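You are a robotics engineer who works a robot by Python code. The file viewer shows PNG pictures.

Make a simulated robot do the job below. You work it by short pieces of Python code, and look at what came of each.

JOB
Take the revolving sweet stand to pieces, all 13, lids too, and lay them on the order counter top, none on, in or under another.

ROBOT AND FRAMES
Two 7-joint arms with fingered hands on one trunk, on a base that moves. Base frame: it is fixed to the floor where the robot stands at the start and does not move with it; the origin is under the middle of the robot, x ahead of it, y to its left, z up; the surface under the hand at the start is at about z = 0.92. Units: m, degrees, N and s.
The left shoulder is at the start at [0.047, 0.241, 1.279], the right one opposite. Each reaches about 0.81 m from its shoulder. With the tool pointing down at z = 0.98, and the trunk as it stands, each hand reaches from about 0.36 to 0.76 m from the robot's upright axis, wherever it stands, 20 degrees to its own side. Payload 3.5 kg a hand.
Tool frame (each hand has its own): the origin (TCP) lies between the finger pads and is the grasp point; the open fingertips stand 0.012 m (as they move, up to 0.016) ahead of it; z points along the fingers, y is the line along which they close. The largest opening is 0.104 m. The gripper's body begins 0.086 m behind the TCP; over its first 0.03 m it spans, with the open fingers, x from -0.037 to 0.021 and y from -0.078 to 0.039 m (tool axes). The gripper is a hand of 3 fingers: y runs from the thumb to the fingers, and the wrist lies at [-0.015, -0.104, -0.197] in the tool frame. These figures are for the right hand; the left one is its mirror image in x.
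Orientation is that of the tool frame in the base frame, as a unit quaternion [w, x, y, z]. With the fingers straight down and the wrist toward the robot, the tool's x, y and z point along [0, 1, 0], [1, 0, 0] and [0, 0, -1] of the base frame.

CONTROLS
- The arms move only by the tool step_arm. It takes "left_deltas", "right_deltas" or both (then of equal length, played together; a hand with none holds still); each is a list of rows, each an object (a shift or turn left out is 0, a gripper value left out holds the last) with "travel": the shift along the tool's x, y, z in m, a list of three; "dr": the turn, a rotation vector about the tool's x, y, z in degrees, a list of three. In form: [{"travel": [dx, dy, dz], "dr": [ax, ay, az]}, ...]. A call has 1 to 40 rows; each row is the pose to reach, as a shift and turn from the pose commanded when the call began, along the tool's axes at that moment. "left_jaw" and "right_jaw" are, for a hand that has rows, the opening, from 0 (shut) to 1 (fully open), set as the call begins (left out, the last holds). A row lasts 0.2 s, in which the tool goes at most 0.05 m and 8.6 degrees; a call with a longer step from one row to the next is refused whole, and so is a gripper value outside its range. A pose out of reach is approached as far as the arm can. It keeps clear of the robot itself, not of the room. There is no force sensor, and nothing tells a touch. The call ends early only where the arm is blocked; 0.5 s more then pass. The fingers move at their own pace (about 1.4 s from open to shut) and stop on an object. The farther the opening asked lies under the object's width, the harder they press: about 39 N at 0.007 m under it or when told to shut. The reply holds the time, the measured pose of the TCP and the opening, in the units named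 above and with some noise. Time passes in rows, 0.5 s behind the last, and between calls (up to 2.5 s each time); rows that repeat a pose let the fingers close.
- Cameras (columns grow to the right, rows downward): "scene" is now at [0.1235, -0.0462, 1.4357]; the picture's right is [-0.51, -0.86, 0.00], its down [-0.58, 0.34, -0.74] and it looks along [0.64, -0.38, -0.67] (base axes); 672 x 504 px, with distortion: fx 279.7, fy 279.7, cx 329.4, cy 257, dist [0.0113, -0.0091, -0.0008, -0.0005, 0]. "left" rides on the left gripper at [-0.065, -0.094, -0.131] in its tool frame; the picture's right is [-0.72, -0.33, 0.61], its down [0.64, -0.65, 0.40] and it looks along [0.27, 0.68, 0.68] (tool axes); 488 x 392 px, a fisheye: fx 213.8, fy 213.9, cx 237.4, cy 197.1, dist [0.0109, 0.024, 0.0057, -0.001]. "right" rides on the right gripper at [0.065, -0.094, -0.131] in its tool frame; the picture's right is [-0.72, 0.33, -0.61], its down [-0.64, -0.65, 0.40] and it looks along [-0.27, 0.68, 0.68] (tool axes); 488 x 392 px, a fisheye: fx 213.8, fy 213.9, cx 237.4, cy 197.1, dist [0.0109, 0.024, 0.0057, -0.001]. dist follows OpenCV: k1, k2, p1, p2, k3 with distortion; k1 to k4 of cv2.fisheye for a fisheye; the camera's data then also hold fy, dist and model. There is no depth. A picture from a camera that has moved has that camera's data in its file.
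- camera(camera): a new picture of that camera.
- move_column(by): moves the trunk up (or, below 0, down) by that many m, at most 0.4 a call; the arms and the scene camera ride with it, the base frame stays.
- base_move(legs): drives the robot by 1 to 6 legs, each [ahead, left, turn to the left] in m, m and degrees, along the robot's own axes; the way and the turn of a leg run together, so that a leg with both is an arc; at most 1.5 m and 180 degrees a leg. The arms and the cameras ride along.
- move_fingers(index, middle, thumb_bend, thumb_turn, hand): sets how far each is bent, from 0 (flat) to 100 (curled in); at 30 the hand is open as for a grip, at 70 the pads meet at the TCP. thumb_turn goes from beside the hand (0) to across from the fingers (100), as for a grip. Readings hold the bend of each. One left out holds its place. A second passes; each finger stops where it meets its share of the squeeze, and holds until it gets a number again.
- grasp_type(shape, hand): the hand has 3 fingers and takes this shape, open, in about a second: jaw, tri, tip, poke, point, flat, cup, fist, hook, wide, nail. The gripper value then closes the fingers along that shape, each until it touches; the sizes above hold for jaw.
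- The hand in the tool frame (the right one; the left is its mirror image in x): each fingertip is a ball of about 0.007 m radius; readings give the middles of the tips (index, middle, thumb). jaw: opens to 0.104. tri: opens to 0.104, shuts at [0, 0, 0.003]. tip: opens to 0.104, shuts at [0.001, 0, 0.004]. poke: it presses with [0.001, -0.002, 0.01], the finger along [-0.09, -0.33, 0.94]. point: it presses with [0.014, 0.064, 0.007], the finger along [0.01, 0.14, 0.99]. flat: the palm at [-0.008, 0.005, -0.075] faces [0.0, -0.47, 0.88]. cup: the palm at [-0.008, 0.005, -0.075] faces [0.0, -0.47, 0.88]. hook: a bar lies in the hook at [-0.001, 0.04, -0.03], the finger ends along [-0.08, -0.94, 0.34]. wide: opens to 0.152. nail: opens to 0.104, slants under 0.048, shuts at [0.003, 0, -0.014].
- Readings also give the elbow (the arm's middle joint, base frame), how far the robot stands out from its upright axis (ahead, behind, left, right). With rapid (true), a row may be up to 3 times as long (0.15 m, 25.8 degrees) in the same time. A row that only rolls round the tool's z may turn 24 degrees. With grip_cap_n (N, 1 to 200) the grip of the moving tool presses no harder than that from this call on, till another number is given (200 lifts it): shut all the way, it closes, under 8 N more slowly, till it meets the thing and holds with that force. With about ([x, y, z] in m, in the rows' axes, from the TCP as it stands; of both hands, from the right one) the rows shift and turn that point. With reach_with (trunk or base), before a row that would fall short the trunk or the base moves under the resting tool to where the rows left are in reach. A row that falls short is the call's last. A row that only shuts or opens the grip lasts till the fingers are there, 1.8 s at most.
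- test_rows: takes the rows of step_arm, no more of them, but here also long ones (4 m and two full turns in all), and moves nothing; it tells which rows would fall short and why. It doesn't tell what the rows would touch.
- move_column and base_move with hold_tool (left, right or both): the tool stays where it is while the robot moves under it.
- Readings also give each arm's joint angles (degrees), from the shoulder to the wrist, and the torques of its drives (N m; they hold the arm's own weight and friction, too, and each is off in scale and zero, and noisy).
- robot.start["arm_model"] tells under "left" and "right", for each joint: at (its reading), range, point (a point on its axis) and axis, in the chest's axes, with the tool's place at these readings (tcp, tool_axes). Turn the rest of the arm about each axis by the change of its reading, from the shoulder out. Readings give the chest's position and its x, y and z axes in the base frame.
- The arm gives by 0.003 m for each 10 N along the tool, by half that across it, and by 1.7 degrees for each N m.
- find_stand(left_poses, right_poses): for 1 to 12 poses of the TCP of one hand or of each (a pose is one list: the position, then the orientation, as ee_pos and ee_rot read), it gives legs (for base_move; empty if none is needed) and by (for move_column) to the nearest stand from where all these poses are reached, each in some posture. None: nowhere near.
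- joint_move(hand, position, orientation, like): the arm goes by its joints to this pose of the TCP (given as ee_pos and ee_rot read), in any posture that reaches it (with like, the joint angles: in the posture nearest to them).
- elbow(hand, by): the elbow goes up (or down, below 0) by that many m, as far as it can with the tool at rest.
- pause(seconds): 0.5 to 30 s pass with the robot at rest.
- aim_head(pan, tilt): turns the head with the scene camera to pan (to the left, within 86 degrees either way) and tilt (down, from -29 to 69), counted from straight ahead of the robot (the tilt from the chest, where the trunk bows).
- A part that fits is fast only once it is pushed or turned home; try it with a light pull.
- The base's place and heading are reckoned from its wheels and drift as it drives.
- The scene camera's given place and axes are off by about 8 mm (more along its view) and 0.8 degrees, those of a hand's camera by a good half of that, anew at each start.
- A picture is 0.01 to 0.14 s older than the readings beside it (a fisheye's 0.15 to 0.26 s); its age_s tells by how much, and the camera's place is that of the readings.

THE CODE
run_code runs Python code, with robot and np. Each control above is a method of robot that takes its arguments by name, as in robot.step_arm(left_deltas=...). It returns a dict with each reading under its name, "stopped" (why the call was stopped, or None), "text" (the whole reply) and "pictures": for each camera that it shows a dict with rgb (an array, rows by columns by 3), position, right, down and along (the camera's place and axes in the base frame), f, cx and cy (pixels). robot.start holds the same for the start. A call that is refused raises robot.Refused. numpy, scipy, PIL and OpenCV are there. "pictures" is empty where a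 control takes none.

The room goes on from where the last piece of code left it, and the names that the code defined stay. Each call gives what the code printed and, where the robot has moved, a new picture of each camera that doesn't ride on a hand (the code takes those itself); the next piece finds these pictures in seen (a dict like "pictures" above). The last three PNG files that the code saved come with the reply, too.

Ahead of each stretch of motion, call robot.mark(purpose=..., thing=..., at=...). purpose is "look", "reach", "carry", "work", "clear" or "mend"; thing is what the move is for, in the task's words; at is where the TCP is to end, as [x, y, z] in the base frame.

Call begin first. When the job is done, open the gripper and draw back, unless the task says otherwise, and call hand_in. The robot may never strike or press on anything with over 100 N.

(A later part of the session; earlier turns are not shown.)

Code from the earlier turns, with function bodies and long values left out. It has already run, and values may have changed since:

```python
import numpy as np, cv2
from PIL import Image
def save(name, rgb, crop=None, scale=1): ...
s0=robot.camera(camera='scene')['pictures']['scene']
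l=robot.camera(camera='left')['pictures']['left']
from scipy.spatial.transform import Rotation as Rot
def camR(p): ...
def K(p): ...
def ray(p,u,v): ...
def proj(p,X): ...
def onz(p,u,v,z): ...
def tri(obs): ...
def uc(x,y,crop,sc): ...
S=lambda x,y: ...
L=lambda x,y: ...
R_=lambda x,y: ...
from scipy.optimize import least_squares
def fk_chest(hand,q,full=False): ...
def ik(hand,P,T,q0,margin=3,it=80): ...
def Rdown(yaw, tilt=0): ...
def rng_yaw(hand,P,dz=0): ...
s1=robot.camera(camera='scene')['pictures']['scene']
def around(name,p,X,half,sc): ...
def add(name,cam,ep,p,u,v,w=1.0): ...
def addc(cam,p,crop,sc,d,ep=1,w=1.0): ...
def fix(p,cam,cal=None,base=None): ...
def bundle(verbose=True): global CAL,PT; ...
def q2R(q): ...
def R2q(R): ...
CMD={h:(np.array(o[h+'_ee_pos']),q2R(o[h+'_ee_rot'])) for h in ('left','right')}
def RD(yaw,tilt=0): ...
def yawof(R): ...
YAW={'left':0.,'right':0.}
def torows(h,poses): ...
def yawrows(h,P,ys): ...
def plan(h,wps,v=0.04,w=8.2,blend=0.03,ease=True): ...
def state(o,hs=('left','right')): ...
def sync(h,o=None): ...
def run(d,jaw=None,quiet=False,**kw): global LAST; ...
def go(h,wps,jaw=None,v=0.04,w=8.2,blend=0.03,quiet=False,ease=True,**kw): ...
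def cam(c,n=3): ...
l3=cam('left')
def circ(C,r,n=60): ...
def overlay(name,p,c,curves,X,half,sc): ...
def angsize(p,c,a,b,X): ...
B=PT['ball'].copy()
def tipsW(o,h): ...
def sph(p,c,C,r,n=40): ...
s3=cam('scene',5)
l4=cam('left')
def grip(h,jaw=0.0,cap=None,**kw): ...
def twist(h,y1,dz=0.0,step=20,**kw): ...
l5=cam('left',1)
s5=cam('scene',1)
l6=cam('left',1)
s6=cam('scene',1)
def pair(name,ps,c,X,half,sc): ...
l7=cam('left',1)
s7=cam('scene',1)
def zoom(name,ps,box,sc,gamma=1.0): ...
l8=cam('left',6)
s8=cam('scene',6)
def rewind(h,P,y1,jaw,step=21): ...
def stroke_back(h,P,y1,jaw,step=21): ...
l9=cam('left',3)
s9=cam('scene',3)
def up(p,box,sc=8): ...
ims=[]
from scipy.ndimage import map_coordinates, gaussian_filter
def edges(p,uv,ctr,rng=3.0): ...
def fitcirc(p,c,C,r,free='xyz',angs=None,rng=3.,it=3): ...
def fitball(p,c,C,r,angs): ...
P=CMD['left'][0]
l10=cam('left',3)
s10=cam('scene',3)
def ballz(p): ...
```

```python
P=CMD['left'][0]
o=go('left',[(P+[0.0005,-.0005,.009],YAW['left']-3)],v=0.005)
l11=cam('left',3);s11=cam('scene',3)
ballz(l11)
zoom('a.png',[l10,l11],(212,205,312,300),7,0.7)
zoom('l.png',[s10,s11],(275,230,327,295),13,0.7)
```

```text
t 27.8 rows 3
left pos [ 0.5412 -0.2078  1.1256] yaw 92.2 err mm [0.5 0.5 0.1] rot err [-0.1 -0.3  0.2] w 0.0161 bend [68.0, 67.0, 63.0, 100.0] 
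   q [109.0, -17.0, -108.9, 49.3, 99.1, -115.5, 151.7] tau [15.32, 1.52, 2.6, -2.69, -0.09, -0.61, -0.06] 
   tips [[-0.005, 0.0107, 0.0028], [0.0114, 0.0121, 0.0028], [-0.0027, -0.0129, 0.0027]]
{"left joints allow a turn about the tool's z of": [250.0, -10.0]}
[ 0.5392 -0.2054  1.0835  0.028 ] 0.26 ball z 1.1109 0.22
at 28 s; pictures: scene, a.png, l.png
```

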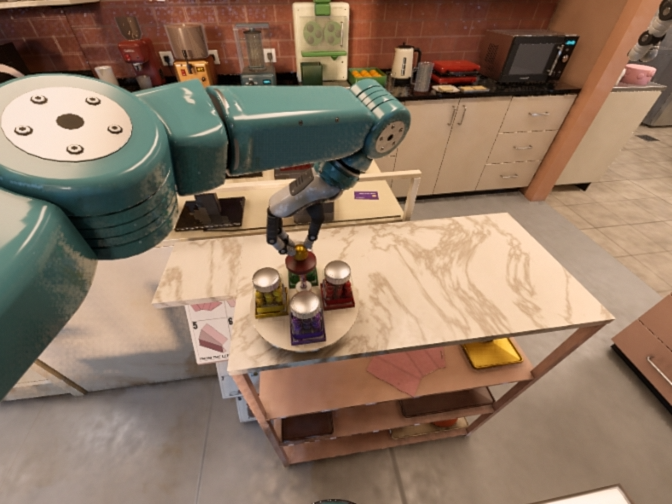

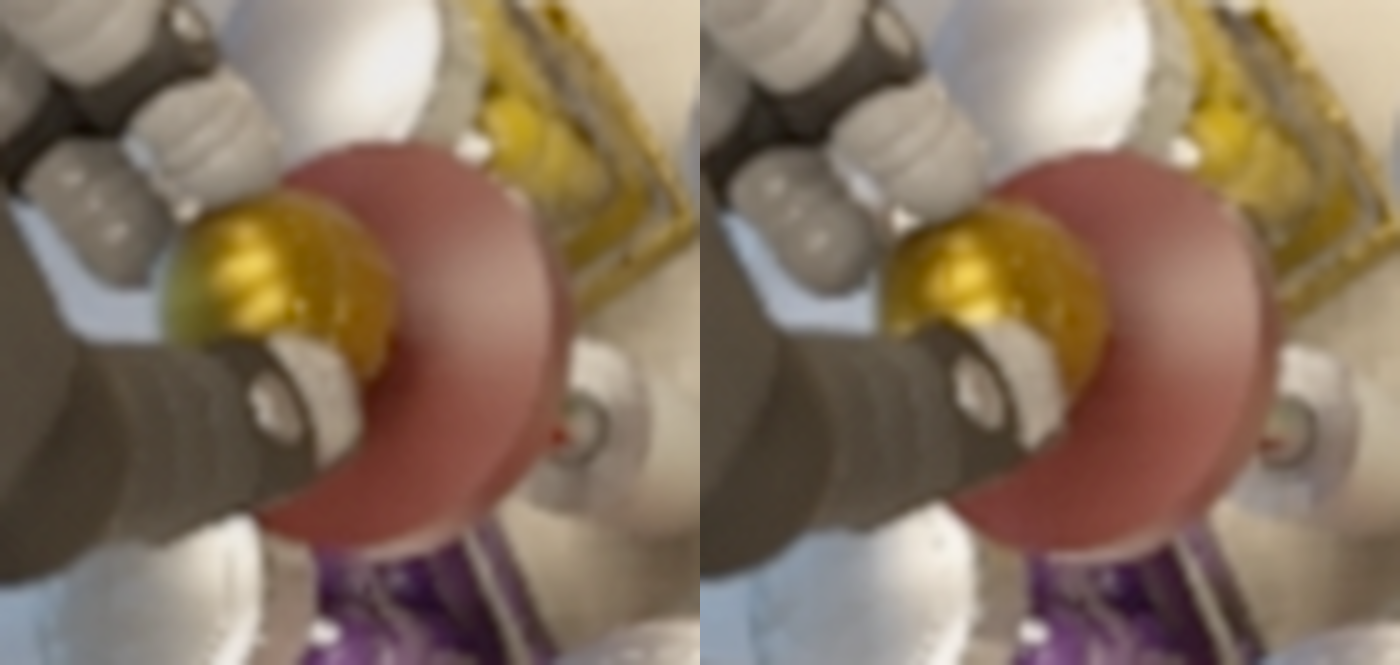

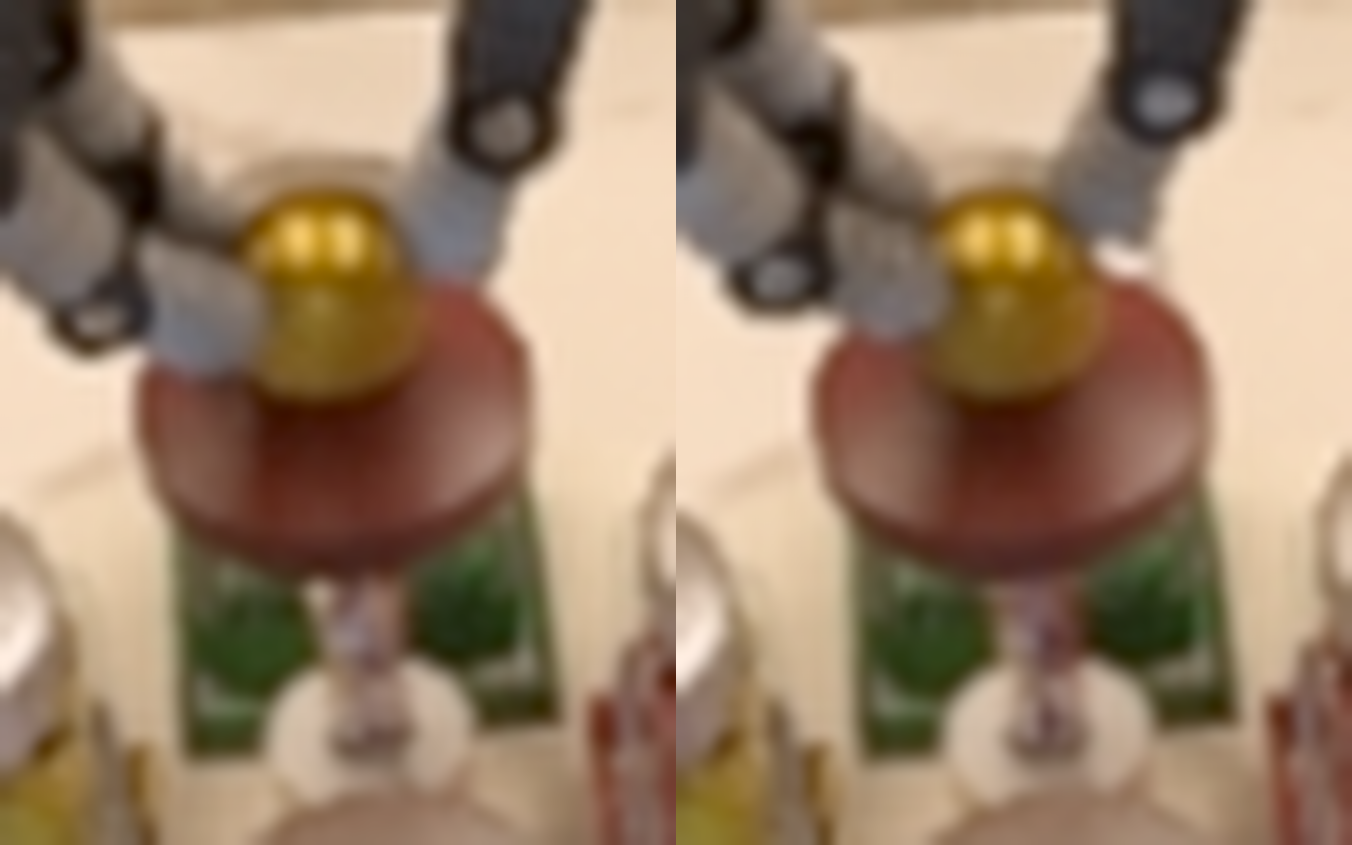

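```python
robot.mark(purpose='work',thing='ball knob of the sweet stand',at=[0.540,-0.208,1.111])
def stroke_back(h,P,y1,jaw,step=21):
    P=np.array(P,float);P0,R=CMD[h];y0=YAW[h];n=int(np.ceil(abs(y1-y0)/step))+1
    wts=np.ones(n);wts[0]=.5;wts[-1]=.5;s=np.cumsum(wts)/wts.sum()
    ps=[(P0,R),(P,R)]+[(P,R@Rot.from_euler('z',-(y1-y0)*t,degrees=True).as_matrix()) for t in s]
    return run({h:(ps,y1)},{h:jaw})
o=stroke_back('left',[0.5403,-0.2088,1.1105],-140,0.46)
o=grip('left',0,20)
la=cam('left',2);ballz(la)
P=CMD['left'][0]
o=go('left',[(P+[0,0,.0015],YAW['left']+6)],v=0.02,quiet=True)
o=twist('left',-30,step=18)
lb=cam('left',2);ballz(lb)
P=CMD['left'][0]
o=go('left',[(P+[0,0,.005],YAW['left'])],v=0.005)
lc=cam('left',2);sc_=cam('scene',2);ballz(lc)
zoom('a.png',[la,lb,lc],(212,205,312,300),5,0.7)
zoom('l.png',[s6,sc_],(275,230,327,295),13,0.7)
```

```text
t 32.1 rows 15
left pos [ 0.5399 -0.2078  1.1097] yaw -140.2 err mm [-0.4  1.  -0.8] rot err [-0.3 -0.1 -0.2] w 0.0468 bend [52.0, 52.0, 52.0, 100.0] 
   q [95.0, 1.6, -84.9, 44.5, 124.0, -97.5, -93.5] tau [18.8, -0.96, 3.33, -0.26, 0.34, -0.04, 0.03] 
   tips [[-0.0058, 0.0307, 0.0035], [0.0113, 0.0314, 0.0034], [0.0005, -0.032, 0.0025]]
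{"left joints allow a turn about the tool's z of": [10.0, -240.0]}
t 33.8 rows 1
left pos [ 0.541  -0.2092  1.1084] yaw -139.9 err mm [ 0.7 -0.4 -2.1] rot err [-0.2 -0.   0.1] w 0.0176 bend [62.0, 65.0, 62.0, 100.0] 
   q [95.0, 1.5, -84.9, 44.4, 123.8, -97.4, -93.3] tau [18.58, 0.29, 2.79, 0.14, 0.19, -0.23, 0.03] 
   tips [[-0.0059, 0.0173, 0.0038], [0.0106, 0.0144, 0.0036], [-0.0003, -0.0178, 0.0029]]
{"left joints allow a turn about the tool's z of": [10.0, -240.0]}
[ 0.5386 -0.2088  1.0835  0.028 ] 0.43 ball z 1.1108 0.18
{"left joints allow a turn about the tool's z of": [20.0, -240.0]}
t 36.4 rows 7
left pos [ 0.542  -0.2069  1.1086] yaw -30.0 err mm [ 1.7  1.9 -3.4] rot err [0. 0. 0.] w 0.0174 bend [63.0, 66.0, 62.0, 100.0] 
   q [112.2, 21.3, -107.1, 105.4, 69.9, -55.4, 64.5] tau [17.53, -0.92, 5.79, -1.67, -0.38, 1.23, 0.07] 
   tips [[-0.0075, 0.0166, 0.0034], [0.0107, 0.0133, 0.0031], [0.0015, -0.0178, 0.0022]]
{"left joints allow a turn about the tool's z of": [120.0, -130.0]}
[ 0.5412 -0.2093  1.0835  0.028 ] 0.17 ball z 1.1113 0.26
t 37.0 rows 1
left pos [ 0.5418 -0.2079  1.1099] yaw -30.2 err mm [ 1.5  0.9 -7.1] rot err [ 0.4 -0.1 -0.2] w 0.0175 bend [63.0, 66.0, 62.0, 100.0] 
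   q [112.3, 21.3, -106.9, 105.3, 70.2, -55.6, 64.1] tau [21.81, 0.74, 8.89, -3.65, -0.92, 2.25, 0.28] 
   tips [[-0.0075, 0.0166, 0.0034], [0.0107, 0.0133, 0.0031], [0.0004, -0.0182, 0.0018]]
{"left joints allow a turn about the tool's z of": [120.0, -130.0]}
[ 0.542  -0.2111  1.0835  0.028 ] 0.23 ball z 1.105 0.46
at 37 s; pictures: scene, a.png, l.png
```

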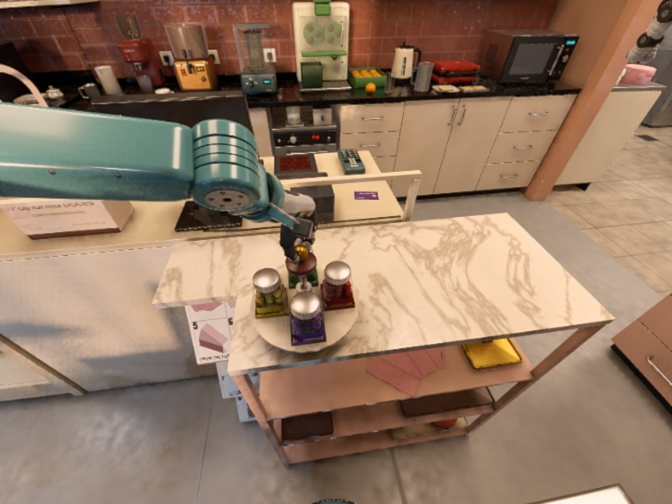

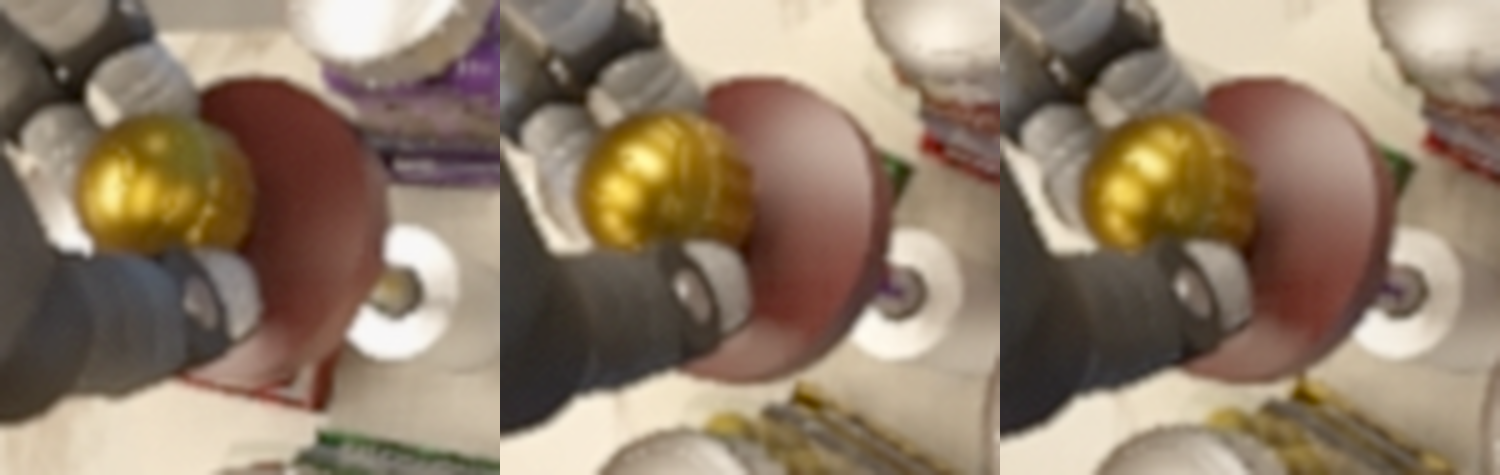

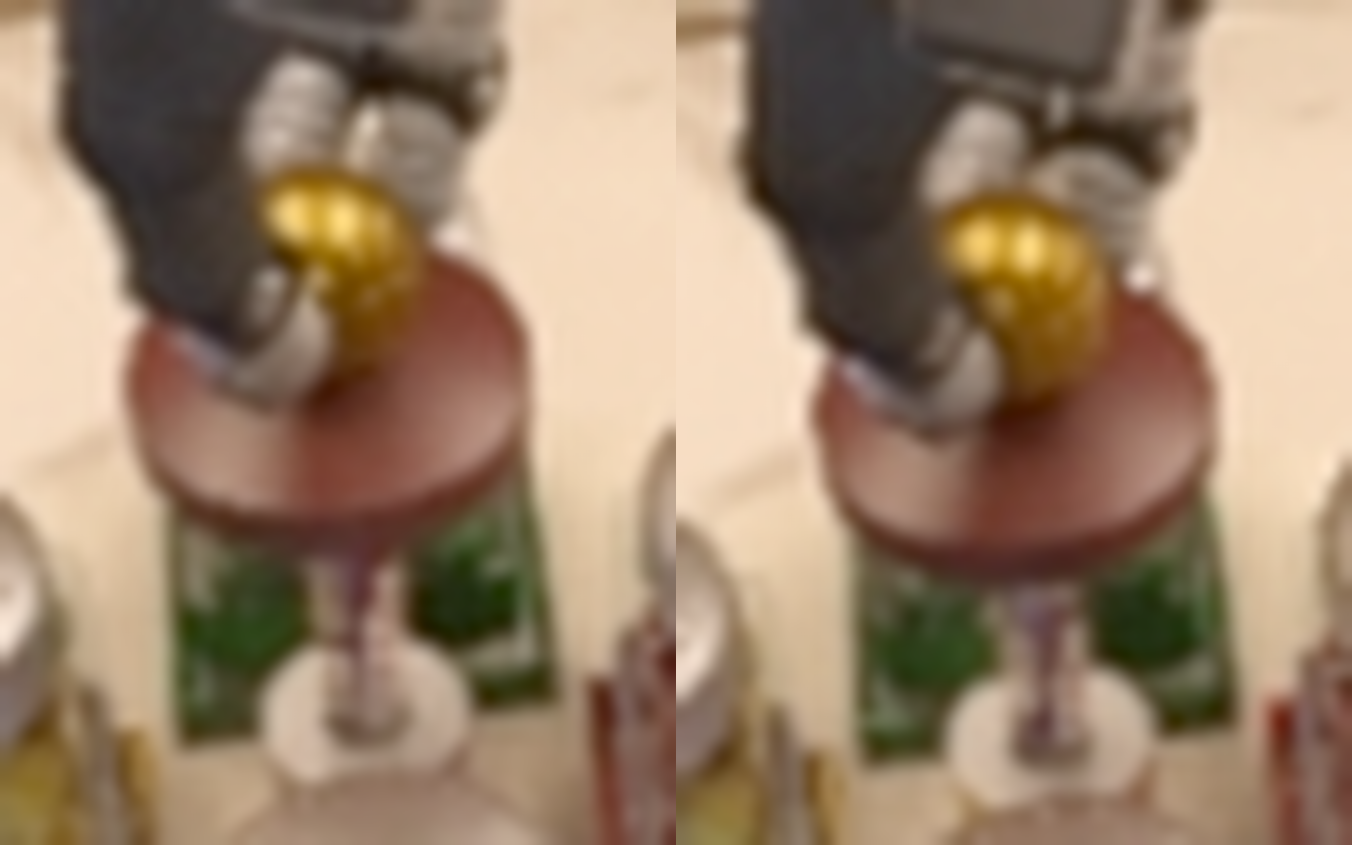

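```python
o=go('left',[([0.541,-0.2085,1.1125],YAW['left']+6)],v=0.02,quiet=True)
o=twist('left',95,step=18)
ld=cam('left',2);ballz(ld);sd=cam('scene',2)
zoom('a.png',[l8,ld],(212,205,312,300),7,0.7)
zoom('l.png',[s8,sd],(275,230,327,295),13,0.7)
```

```text
{"left joints allow a turn about the tool's z of": [130.0, -130.0]}
t 39.7 rows 8
left pos [ 0.5409 -0.2074  1.1107] yaw 95.0 err mm [-0.1  1.1 -1.8] rot err [0. 0. 0.] w 0.0154 bend [63.0, 66.0, 62.0, 100.0] 
   q [107.1, -18.2, -109.9, 46.6, 99.7, -115.5, 153.5] tau [19.44, 0.73, 3.48, -4.65, -0.79, 0.22, 0.18] 
   tips [[-0.0045, 0.0155, 0.0045], [0.0118, 0.0133, 0.0039], [0.0005, -0.0172, 0.0027]]
{"left joints allow a turn about the tool's z of": [250.0, -10.0]}
[ 0.5392 -0.2072  1.0835  0.028 ] 0.44 ball z 1.1115 0.28
at 40 s; pictures: scene, a.png, l.png
```

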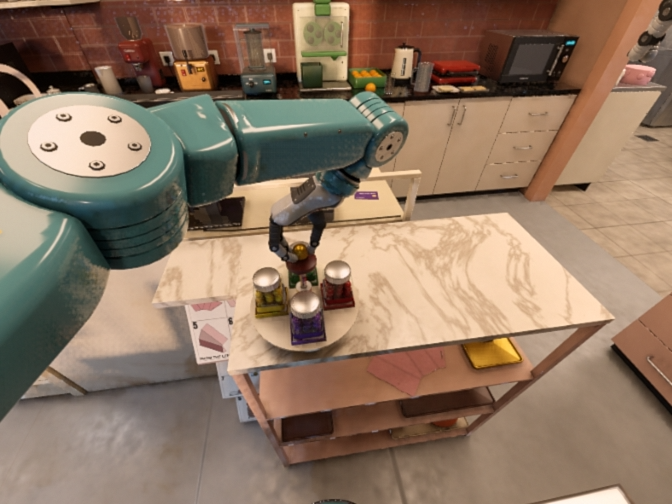

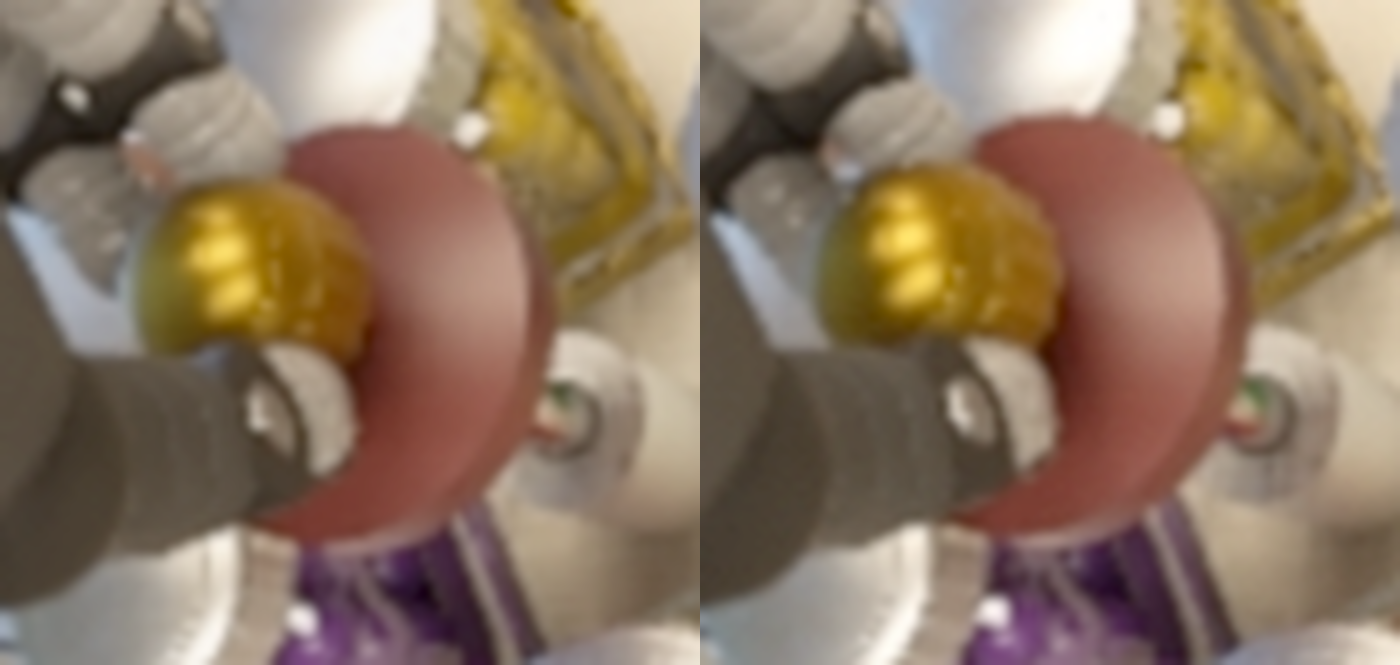

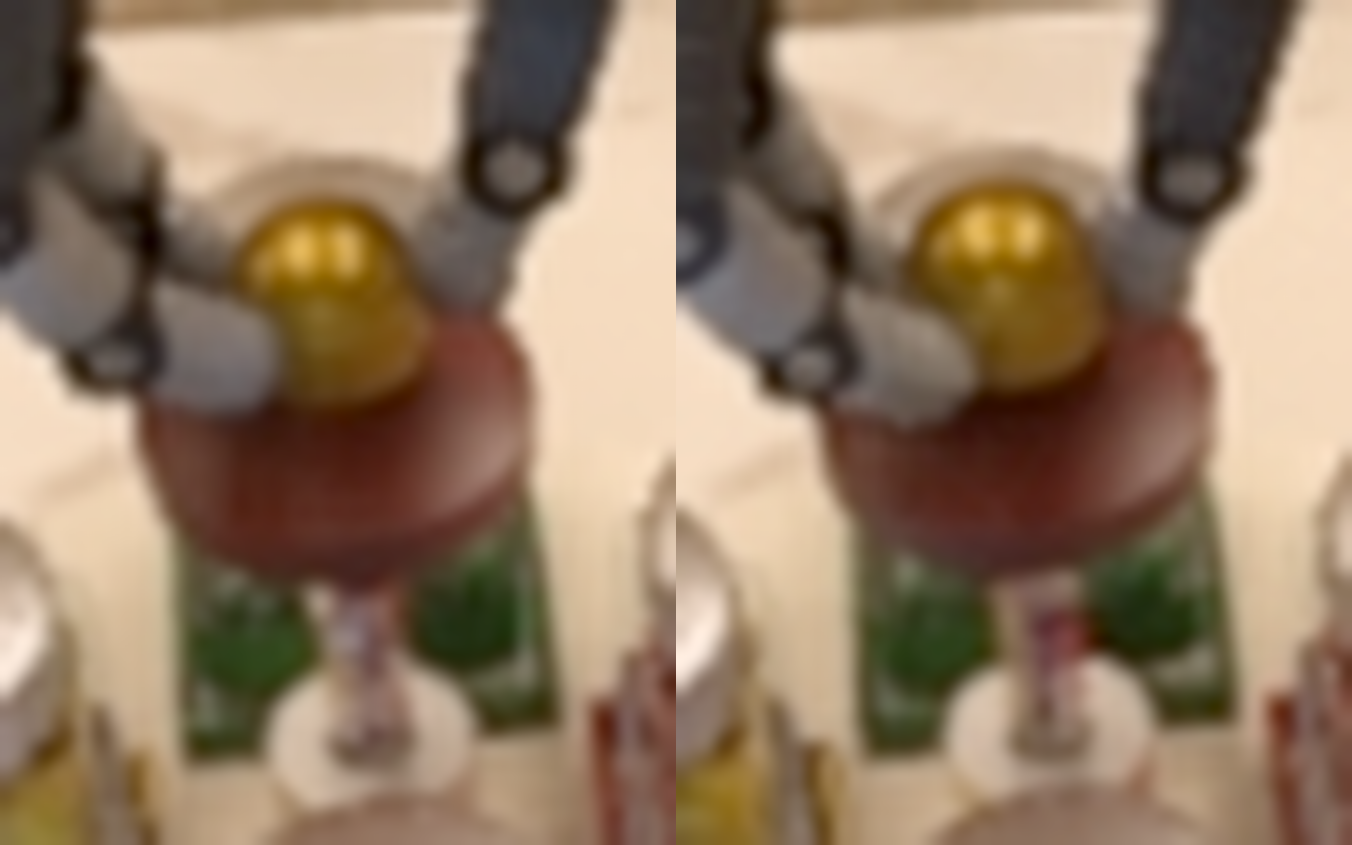

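```python
o=stroke_back('left',[0.5403,-0.2088,1.1125],-140,0.42)
o=grip('left',0,20)
la=cam('left',2);ballz(la)
P=CMD['left'][0]
o=go('left',[(P+[0,0,.003],YAW['left']+6)],v=0.02,quiet=True)
o=twist('left',-30,step=18)
lb=cam('left',2);ballz(lb);sb=cam('scene',2)
zoom('a.png',[l6,lb],(212,205,312,300),7,0.7)
zoom('l.png',[s6,sb],(275,230,327,295),13,0.7)
```

```text
t 44.2 rows 15
left pos [ 0.5403 -0.2076  1.112 ] yaw -139.9 err mm [ 0.   1.2 -0.5] rot err [-0.3  0.4  0.1] w 0.0442 bend [53.0, 53.0, 53.0, 100.0] 
   q [94.0, 1.1, -82.4, 43.3, 122.0, -98.7, -93.2] tau [19.6, 0.15, 3.09, 1.26, 0.36, -0.05, 0.01] 
   tips [[-0.0055, 0.0293, 0.0039], [0.0105, 0.0288, 0.0044], [0.0001, -0.03, 0.0025]]
{"left joints allow a turn about the tool's z of": [10.0, -240.0]}
t 45.7 rows 1
left pos [ 0.5398 -0.2085  1.1117] yaw -139.9 err mm [-0.5  0.3 -0.8] rot err [-0.2 -0.   0.1] w 0.0213 bend [62.0, 64.0, 61.0, 100.0] 
   q [94.1, 1.3, -82.5, 43.8, 121.8, -98.6, -93.0] tau [19.43, 0.3, 3.36, 0.89, 0.35, 0.14, 0.02] 
   tips [[-0.0058, 0.0161, 0.0039], [0.0108, 0.0152, 0.0041], [0.0, -0.0179, 0.002]]
{"left joints allow a turn about the tool's z of": [10.0, -240.0]}
[ 0.5385 -0.2091  1.0835  0.028 ] 0.43 ball z 1.1118 0.26
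{"left joints allow a turn about the tool's z of": [20.0, -240.0]}
t 48.2 rows 7
left pos [ 0.539  -0.2088  1.1137] yaw -30.1 err mm [-1.3  0.  -1.8] rot err [-0.2  0.1 -0.1] w 0.0183 bend [63.0, 65.0, 62.0, 100.0] 
   q [110.5, 22.0, -104.4, 105.3, 69.7, -57.3, 63.1] tau [18.15, -0.32, 5.7, -3.16, -0.55, 0.92, 0.05] 
   tips [[-0.0077, 0.0164, 0.0038], [0.0112, 0.0136, 0.0032], [0.0001, -0.0182, 0.0032]]
{"left joints allow a turn about the tool's z of": [120.0, -130.0]}
[ 0.5419 -0.2094  1.0835  0.028 ] 0.21 ball z 1.112 0.12
at 48 s; pictures: scene, a.png, l.png
```

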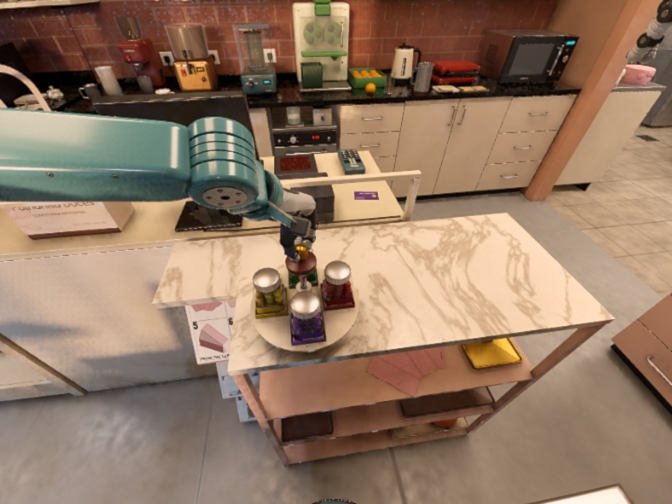

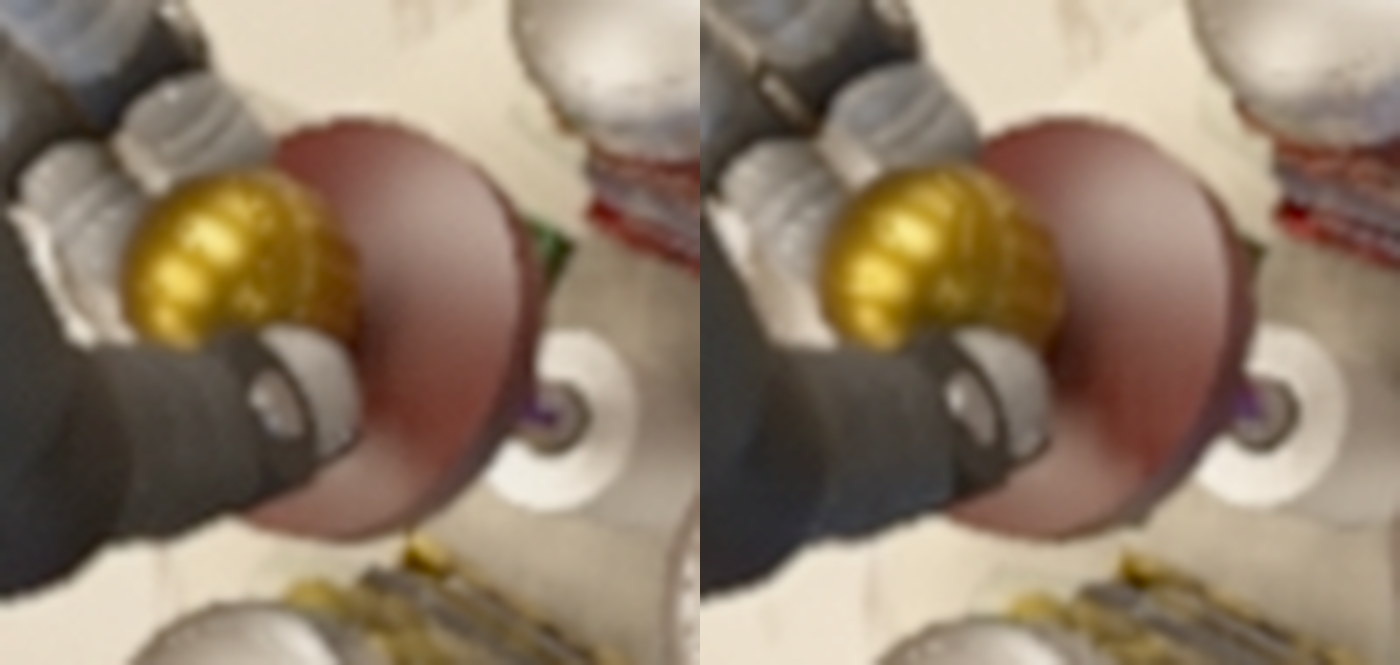

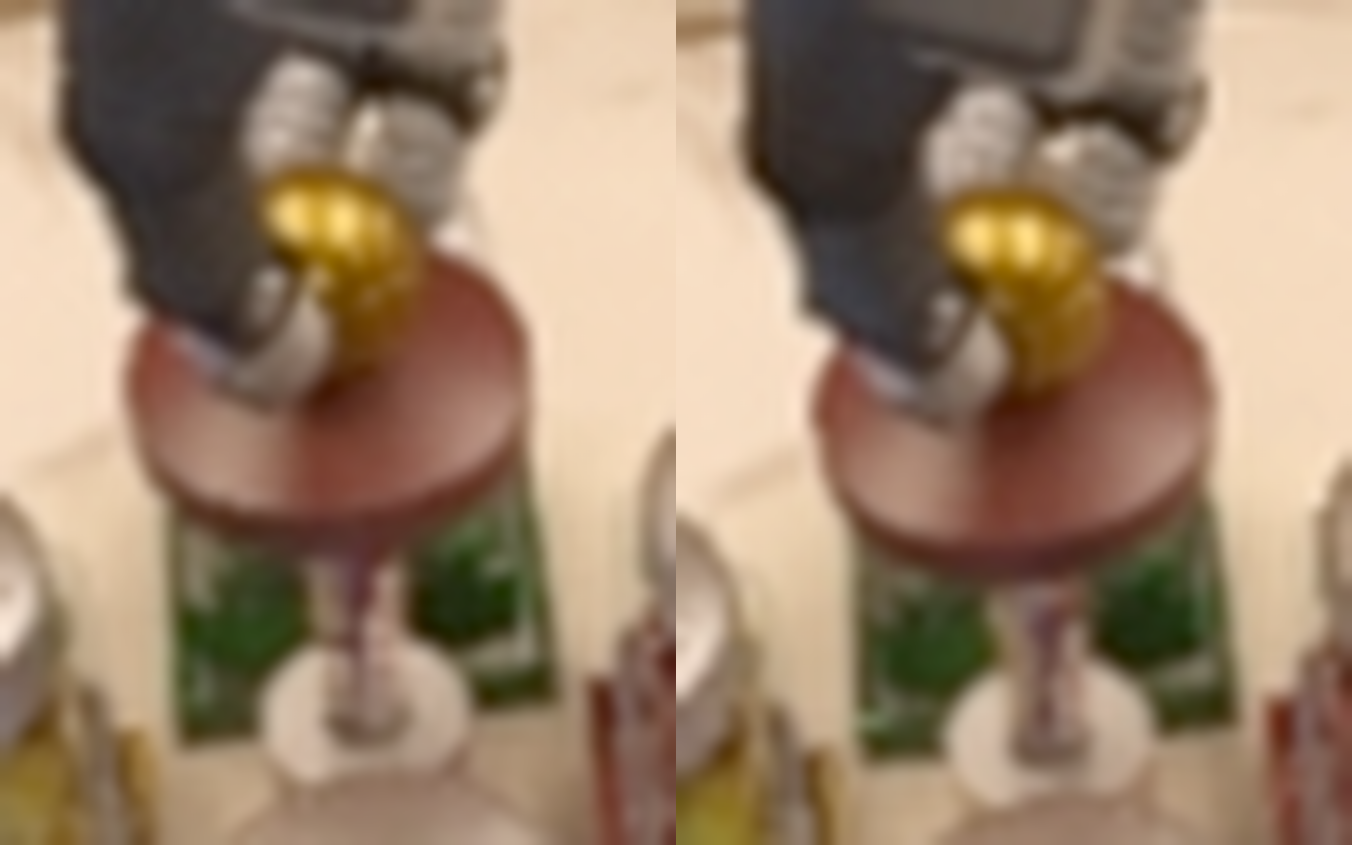

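```python
o=twist('left',95,step=18)
ld=cam('left',2);ballz(ld);sd=cam('scene',2)
zoom('a.png',[l8,ld],(212,205,312,300),7,0.7)
zoom('l.png',[s8,sd],(275,230,327,295),13,0.7)
```

```text
t 50.3 rows 8
left pos [ 0.5413 -0.2083  1.114 ] yaw 95.2 err mm [ 1.   0.5 -1.5] rot err [-0.  -0.2  0.2] w 0.0184 bend [63.0, 65.0, 62.0, 100.0] 
   q [107.0, -18.0, -109.0, 46.9, 99.0, -115.9, 153.8] tau [19.28, 2.81, 2.93, -3.51, -0.8, -0.15, 0.2] 
   tips [[-0.0054, 0.0177, 0.0035], [0.0112, 0.0136, 0.0032], [-0.0003, -0.0163, 0.0032]]
{"left joints allow a turn about the tool's z of": [250.0, -10.0]}
[ 0.54   -0.2086  1.0835  0.028 ] 0.75 ball z 1.1112 0.21
at 50 s; pictures: scene, a.png, l.png
```

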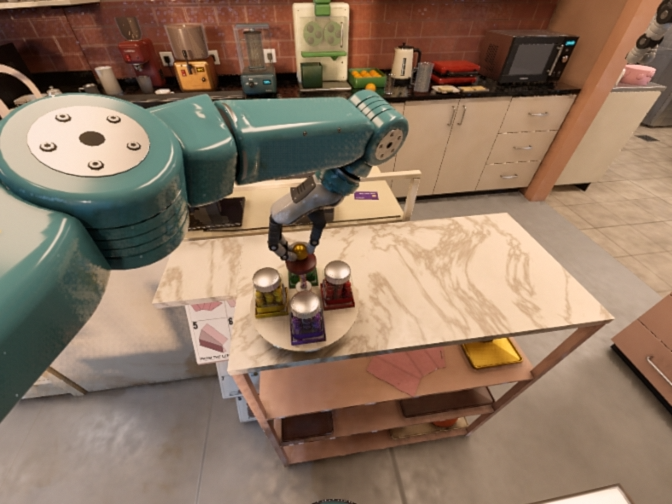

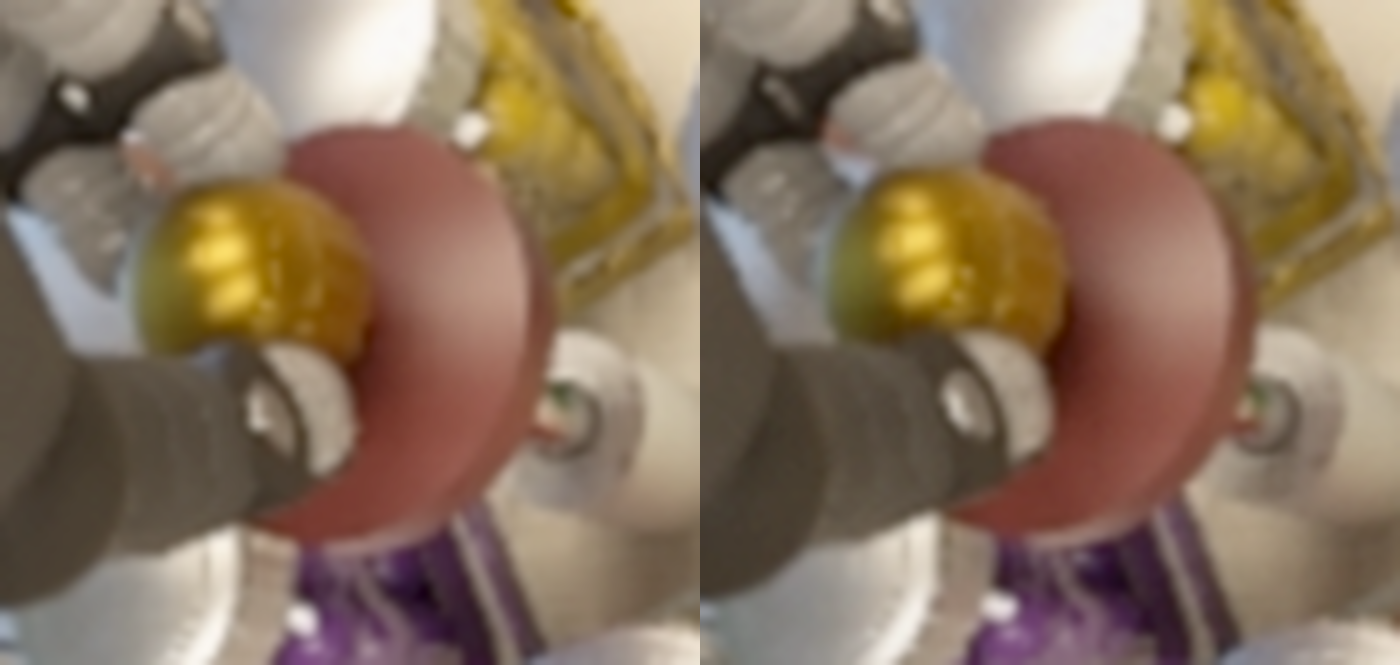

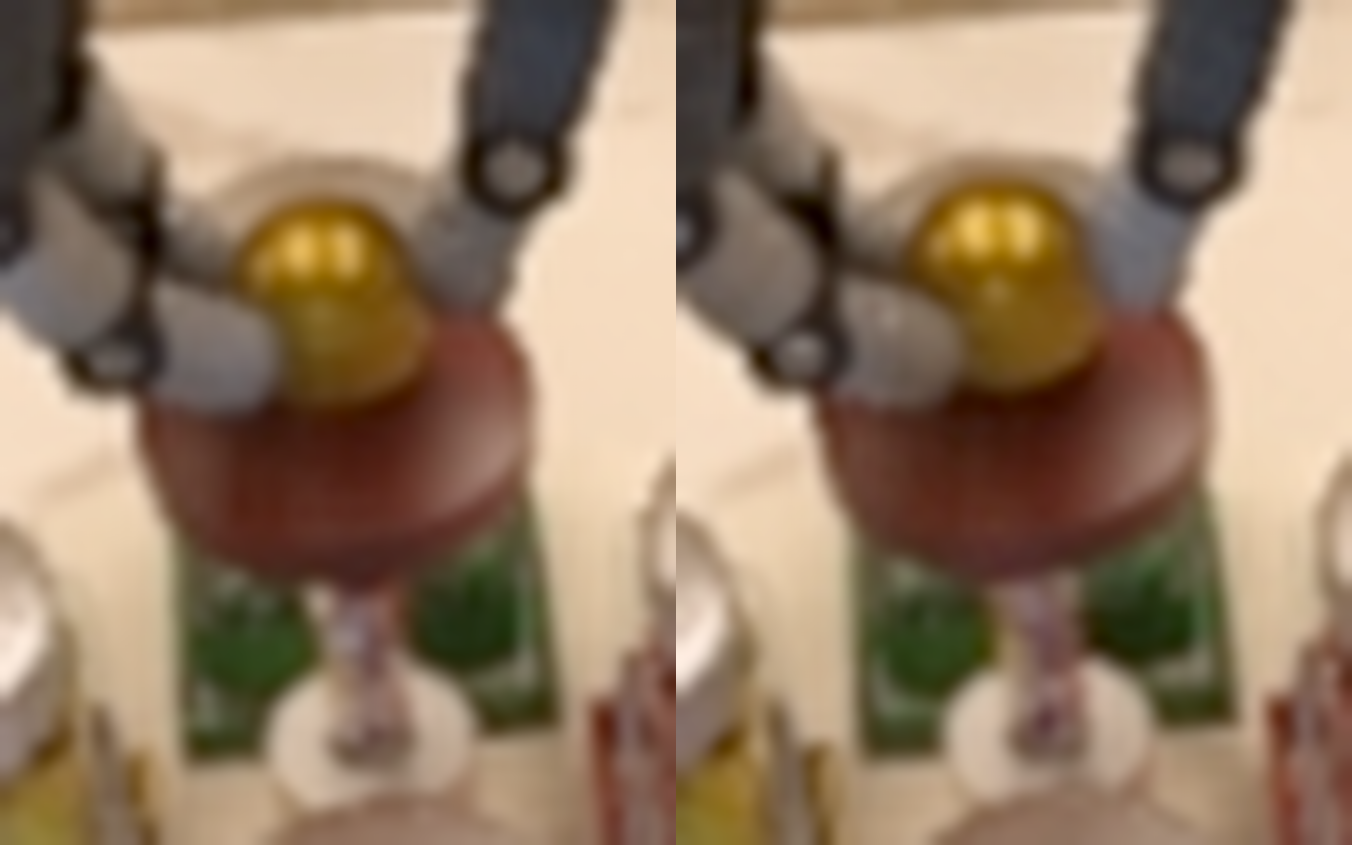

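```python
o=stroke_back('left',[0.5403,-0.2088,1.1125],-140,0.42)
o=grip('left',0,20)
la=cam('left',2);ballz(la)
P=CMD['left'][0]
o=go('left',[(P+[0,0,.004],YAW['left']+6)],v=0.02,quiet=True)
o=twist('left',-30,step=18)
lb2=cam('left',2);ballz(lb2);sb2=cam('scene',2)
zoom('a.png',[lb,lb2],(212,205,312,300),7,0.7)
zoom('l.png',[sb,sb2],(275,230,327,295),13,0.7)
```

```text
t 55.0 rows 15
left pos [ 0.5396 -0.2097  1.111 ] yaw -139.8 err mm [-0.7 -0.9 -1.5] rot err [-0.1  0.3  0.2] w 0.0425 bend [53.0, 54.0, 55.0, 100.0] 
   q [95.0, 1.3, -83.6, 43.7, 123.2, -98.5, -92.9] tau [19.61, -0.56, 3.17, 0.98, 0.37, 0.11, 0.09] 
   tips [[-0.006, 0.0292, 0.0038], [0.0116, 0.0275, 0.0039], [-0.0001, -0.0296, 0.0032]]
{"left joints allow a turn about the tool's z of": [10.0, -240.0]}
t 56.5 rows 1
left pos [ 0.5394 -0.2096  1.1112] yaw -139.8 err mm [-0.9 -0.8 -1.3] rot err [0.2 0.1 0.2] w 0.021 bend [62.0, 63.0, 61.0, 100.0] 
   q [95.0, 1.4, -83.6, 44.1, 123.1, -98.4, -92.6] tau [18.96, -0.18, 3.3, 1.04, 0.46, 0.13, 0.08] 
   tips [[-0.0058, 0.0179, 0.0038], [0.011, 0.0175, 0.0043], [-0.0003, -0.0171, 0.0032]]
{"left joints allow a turn about the tool's z of": [10.0, -240.0]}
[ 0.5395 -0.2094  1.0835  0.028 ] 0.47 ball z 1.1123 0.17
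{"left joints allow a turn about the tool's z of": [20.0, -240.0]}
t 59.0 rows 7
left pos [ 0.5392 -0.2084  1.1135] yaw -30.0 err mm [-1.1  0.4 -3. ] rot err [0. 0. 0.] w 0.0181 bend [62.0, 64.0, 62.0, 100.0] 
   q [113.0, 21.6, -106.0, 105.7, 71.0, -56.3, 64.1] tau [20.03, 0.94, 6.51, -4.43, -1.08, 0.76, 0.09] 
   tips [[-0.0059, 0.0175, 0.0039], [0.012, 0.0146, 0.0024], [-0.0005, -0.0168, 0.0034]]
{"left joints allow a turn about the tool's z of": [120.0, -130.0]}
[ 0.5413 -0.2098  1.0835  0.028 ] 0.14 ball z 1.113 0.14
at 59 s; pictures: scene, a.png, l.png
```

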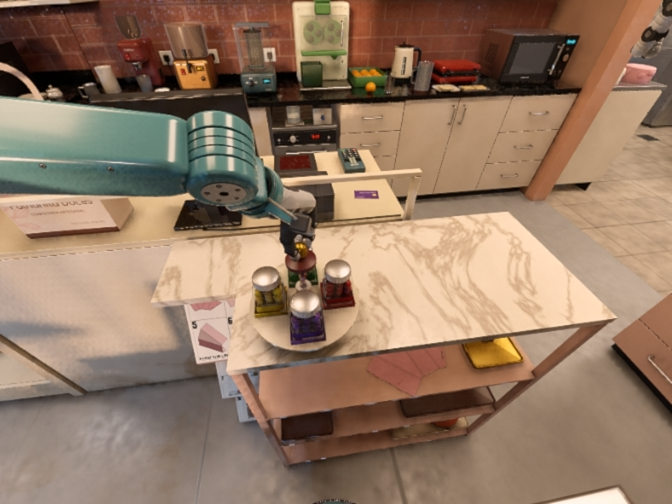

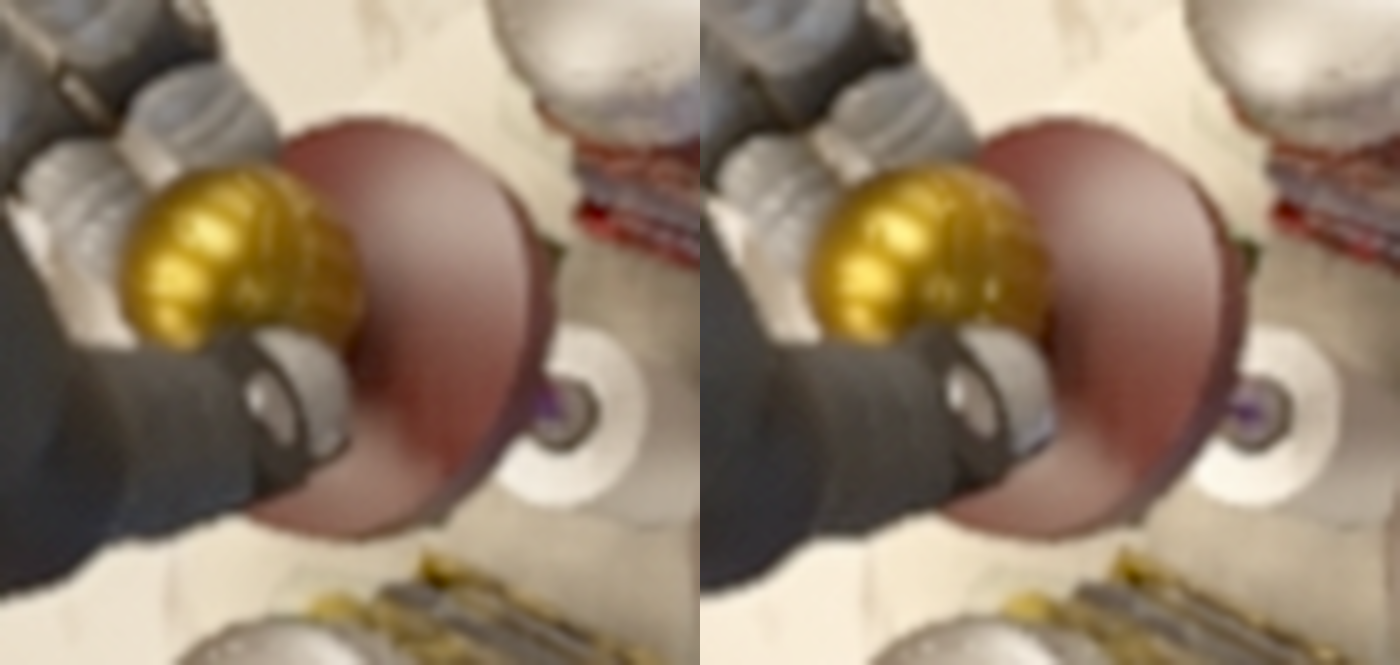

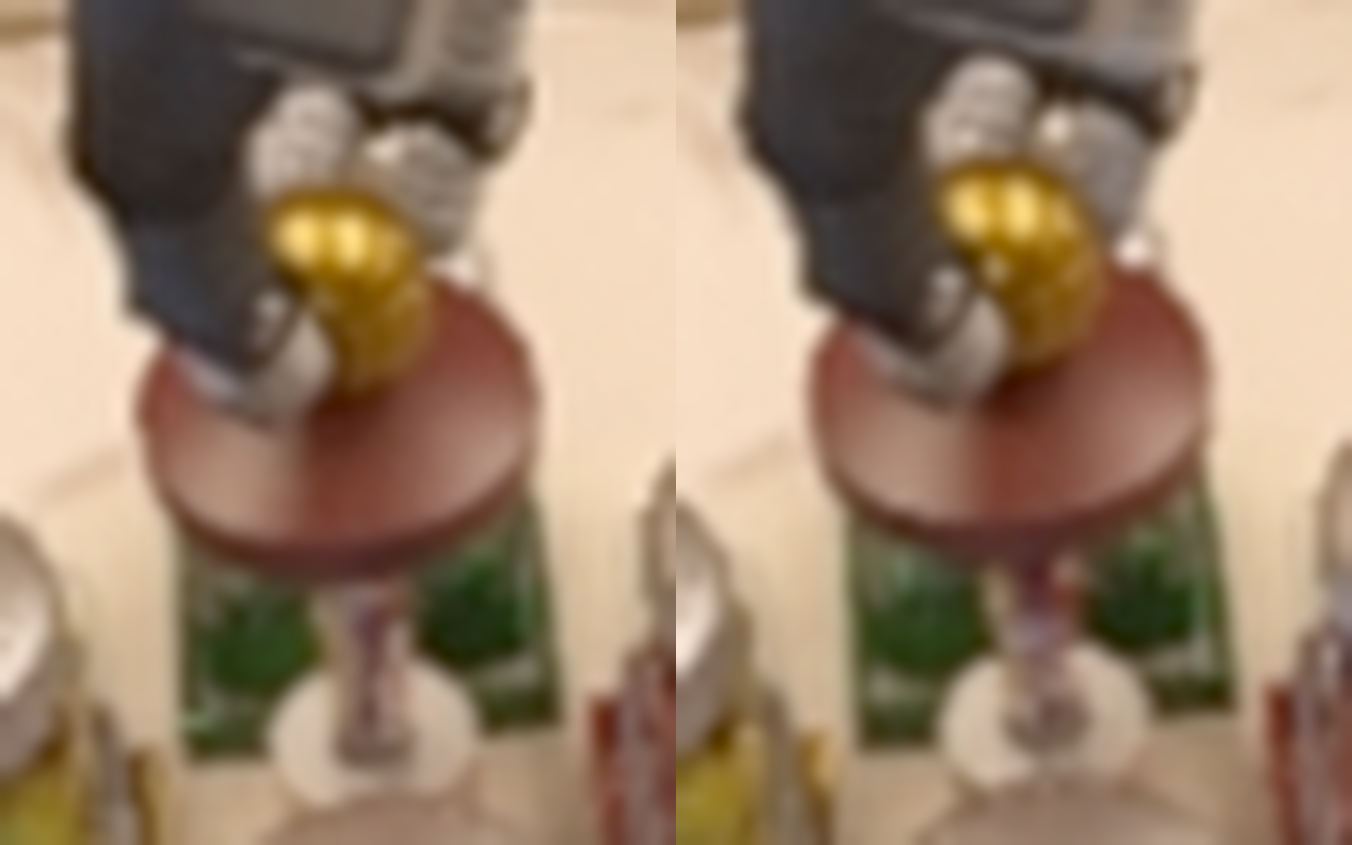

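```python
def isfree(o):
    ez=(o['left_ee_pos'][2]-CMD['left'][0][2])*1000;t=o['left_joint torques']
    return ez>-1.0 and t[0]<17.3
def half2():
    o=twist('left',95,step=18);p=cam('left',1);ballz(p);return o,p
def half1(z):
    stroke_back('left',[0.5403,-0.2088,z],-140,0.42);grip('left',0,20,quiet=True)
    go('left',[(CMD['left'][0]+[0,0,.004],YAW['left']+6)],v=0.02,quiet=True)
    o=twist('left',-30,step=18);p=cam('left',1);ballz(p);return o,p
o,p=half2()
if not isfree(o):
    o,p=half1(1.1135)
sb3=cam('scene',2)
zoom('a.png',[lb2,p],(212,205,312,300),7,0.7)
zoom('l.png',[sb2,sb3],(275,230,327,295),13,0.7)
```

```text
t 61.2 rows 8
left pos [ 0.5417 -0.2091  1.1135] yaw 95.2 err mm [ 1.4 -0.3 -3. ] rot err [-0.2 -0.1  0.2] w 0.0195 bend [64.0, 64.0, 62.0, 100.0] 
   q [108.0, -18.1, -109.6, 46.7, 100.2, -115.8, 153.5] tau [18.41, 1.54, 3.07, -3.3, -0.15, -1.96, 0.04] 
   tips [[-0.0061, 0.0156, 0.0042], [0.0102, 0.0147, 0.0027], [0.0007, -0.0189, 0.003]]
{"left joints allow a turn about the tool's z of": [250.0, -10.0]}
[ 0.5406 -0.2073  1.0835  0.028 ] 0.49 ball z 1.1134 0.28
t 65.8 rows 15
left pos [ 0.5408 -0.2075  1.1129] yaw -140.0 err mm [ 0.5  1.3 -0.6] rot err [-0.2 -0.  -0. ] w 0.0437 bend [53.0, 54.0, 53.0, 100.0] 
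   q [94.3, 1.4, -81.8, 44.2, 121.3, -98.9, -92.6] tau [19.38, -0.1, 3.09, 1.12, 0.32, 0.15, 0.07] 
   tips [[-0.0075, 0.0291, 0.0036], [0.0118, 0.0277, 0.0033], [-0.0001, -0.0296, 0.0031]]
{"left joints allow a turn about the tool's z of": [20.0, -240.0]}
{"left joints allow a turn about the tool's z of": [20.0, -240.0]}
{"left joints allow a turn about the tool's z of": [20.0, -240.0]}
t 69.7 rows 7
left pos [ 0.5391 -0.2083  1.1143] yaw -30.1 err mm [-1.2  0.5 -3.2] rot err [ 0.   0.  -0.1] w 0.0174 bend [63.0, 64.0, 62.0, 100.0] 
   q [113.4, 21.7, -105.5, 105.7, 71.6, -56.7, 63.5] tau [18.86, 0.85, 5.85, -4.46, -0.81, 0.82, 0.01] 
   tips [[-0.0055, 0.0166, 0.0036], [0.0119, 0.0149, 0.0041], [-0.0009, -0.0174, 0.0031]]
{"left joints allow a turn about the tool's z of": [130.0, -130.0]}
[ 0.541  -0.2104  1.0835  0.028 ] 0.18 ball z 1.1068 0.38
at 70 s; pictures: scene, a.png, l.png
```

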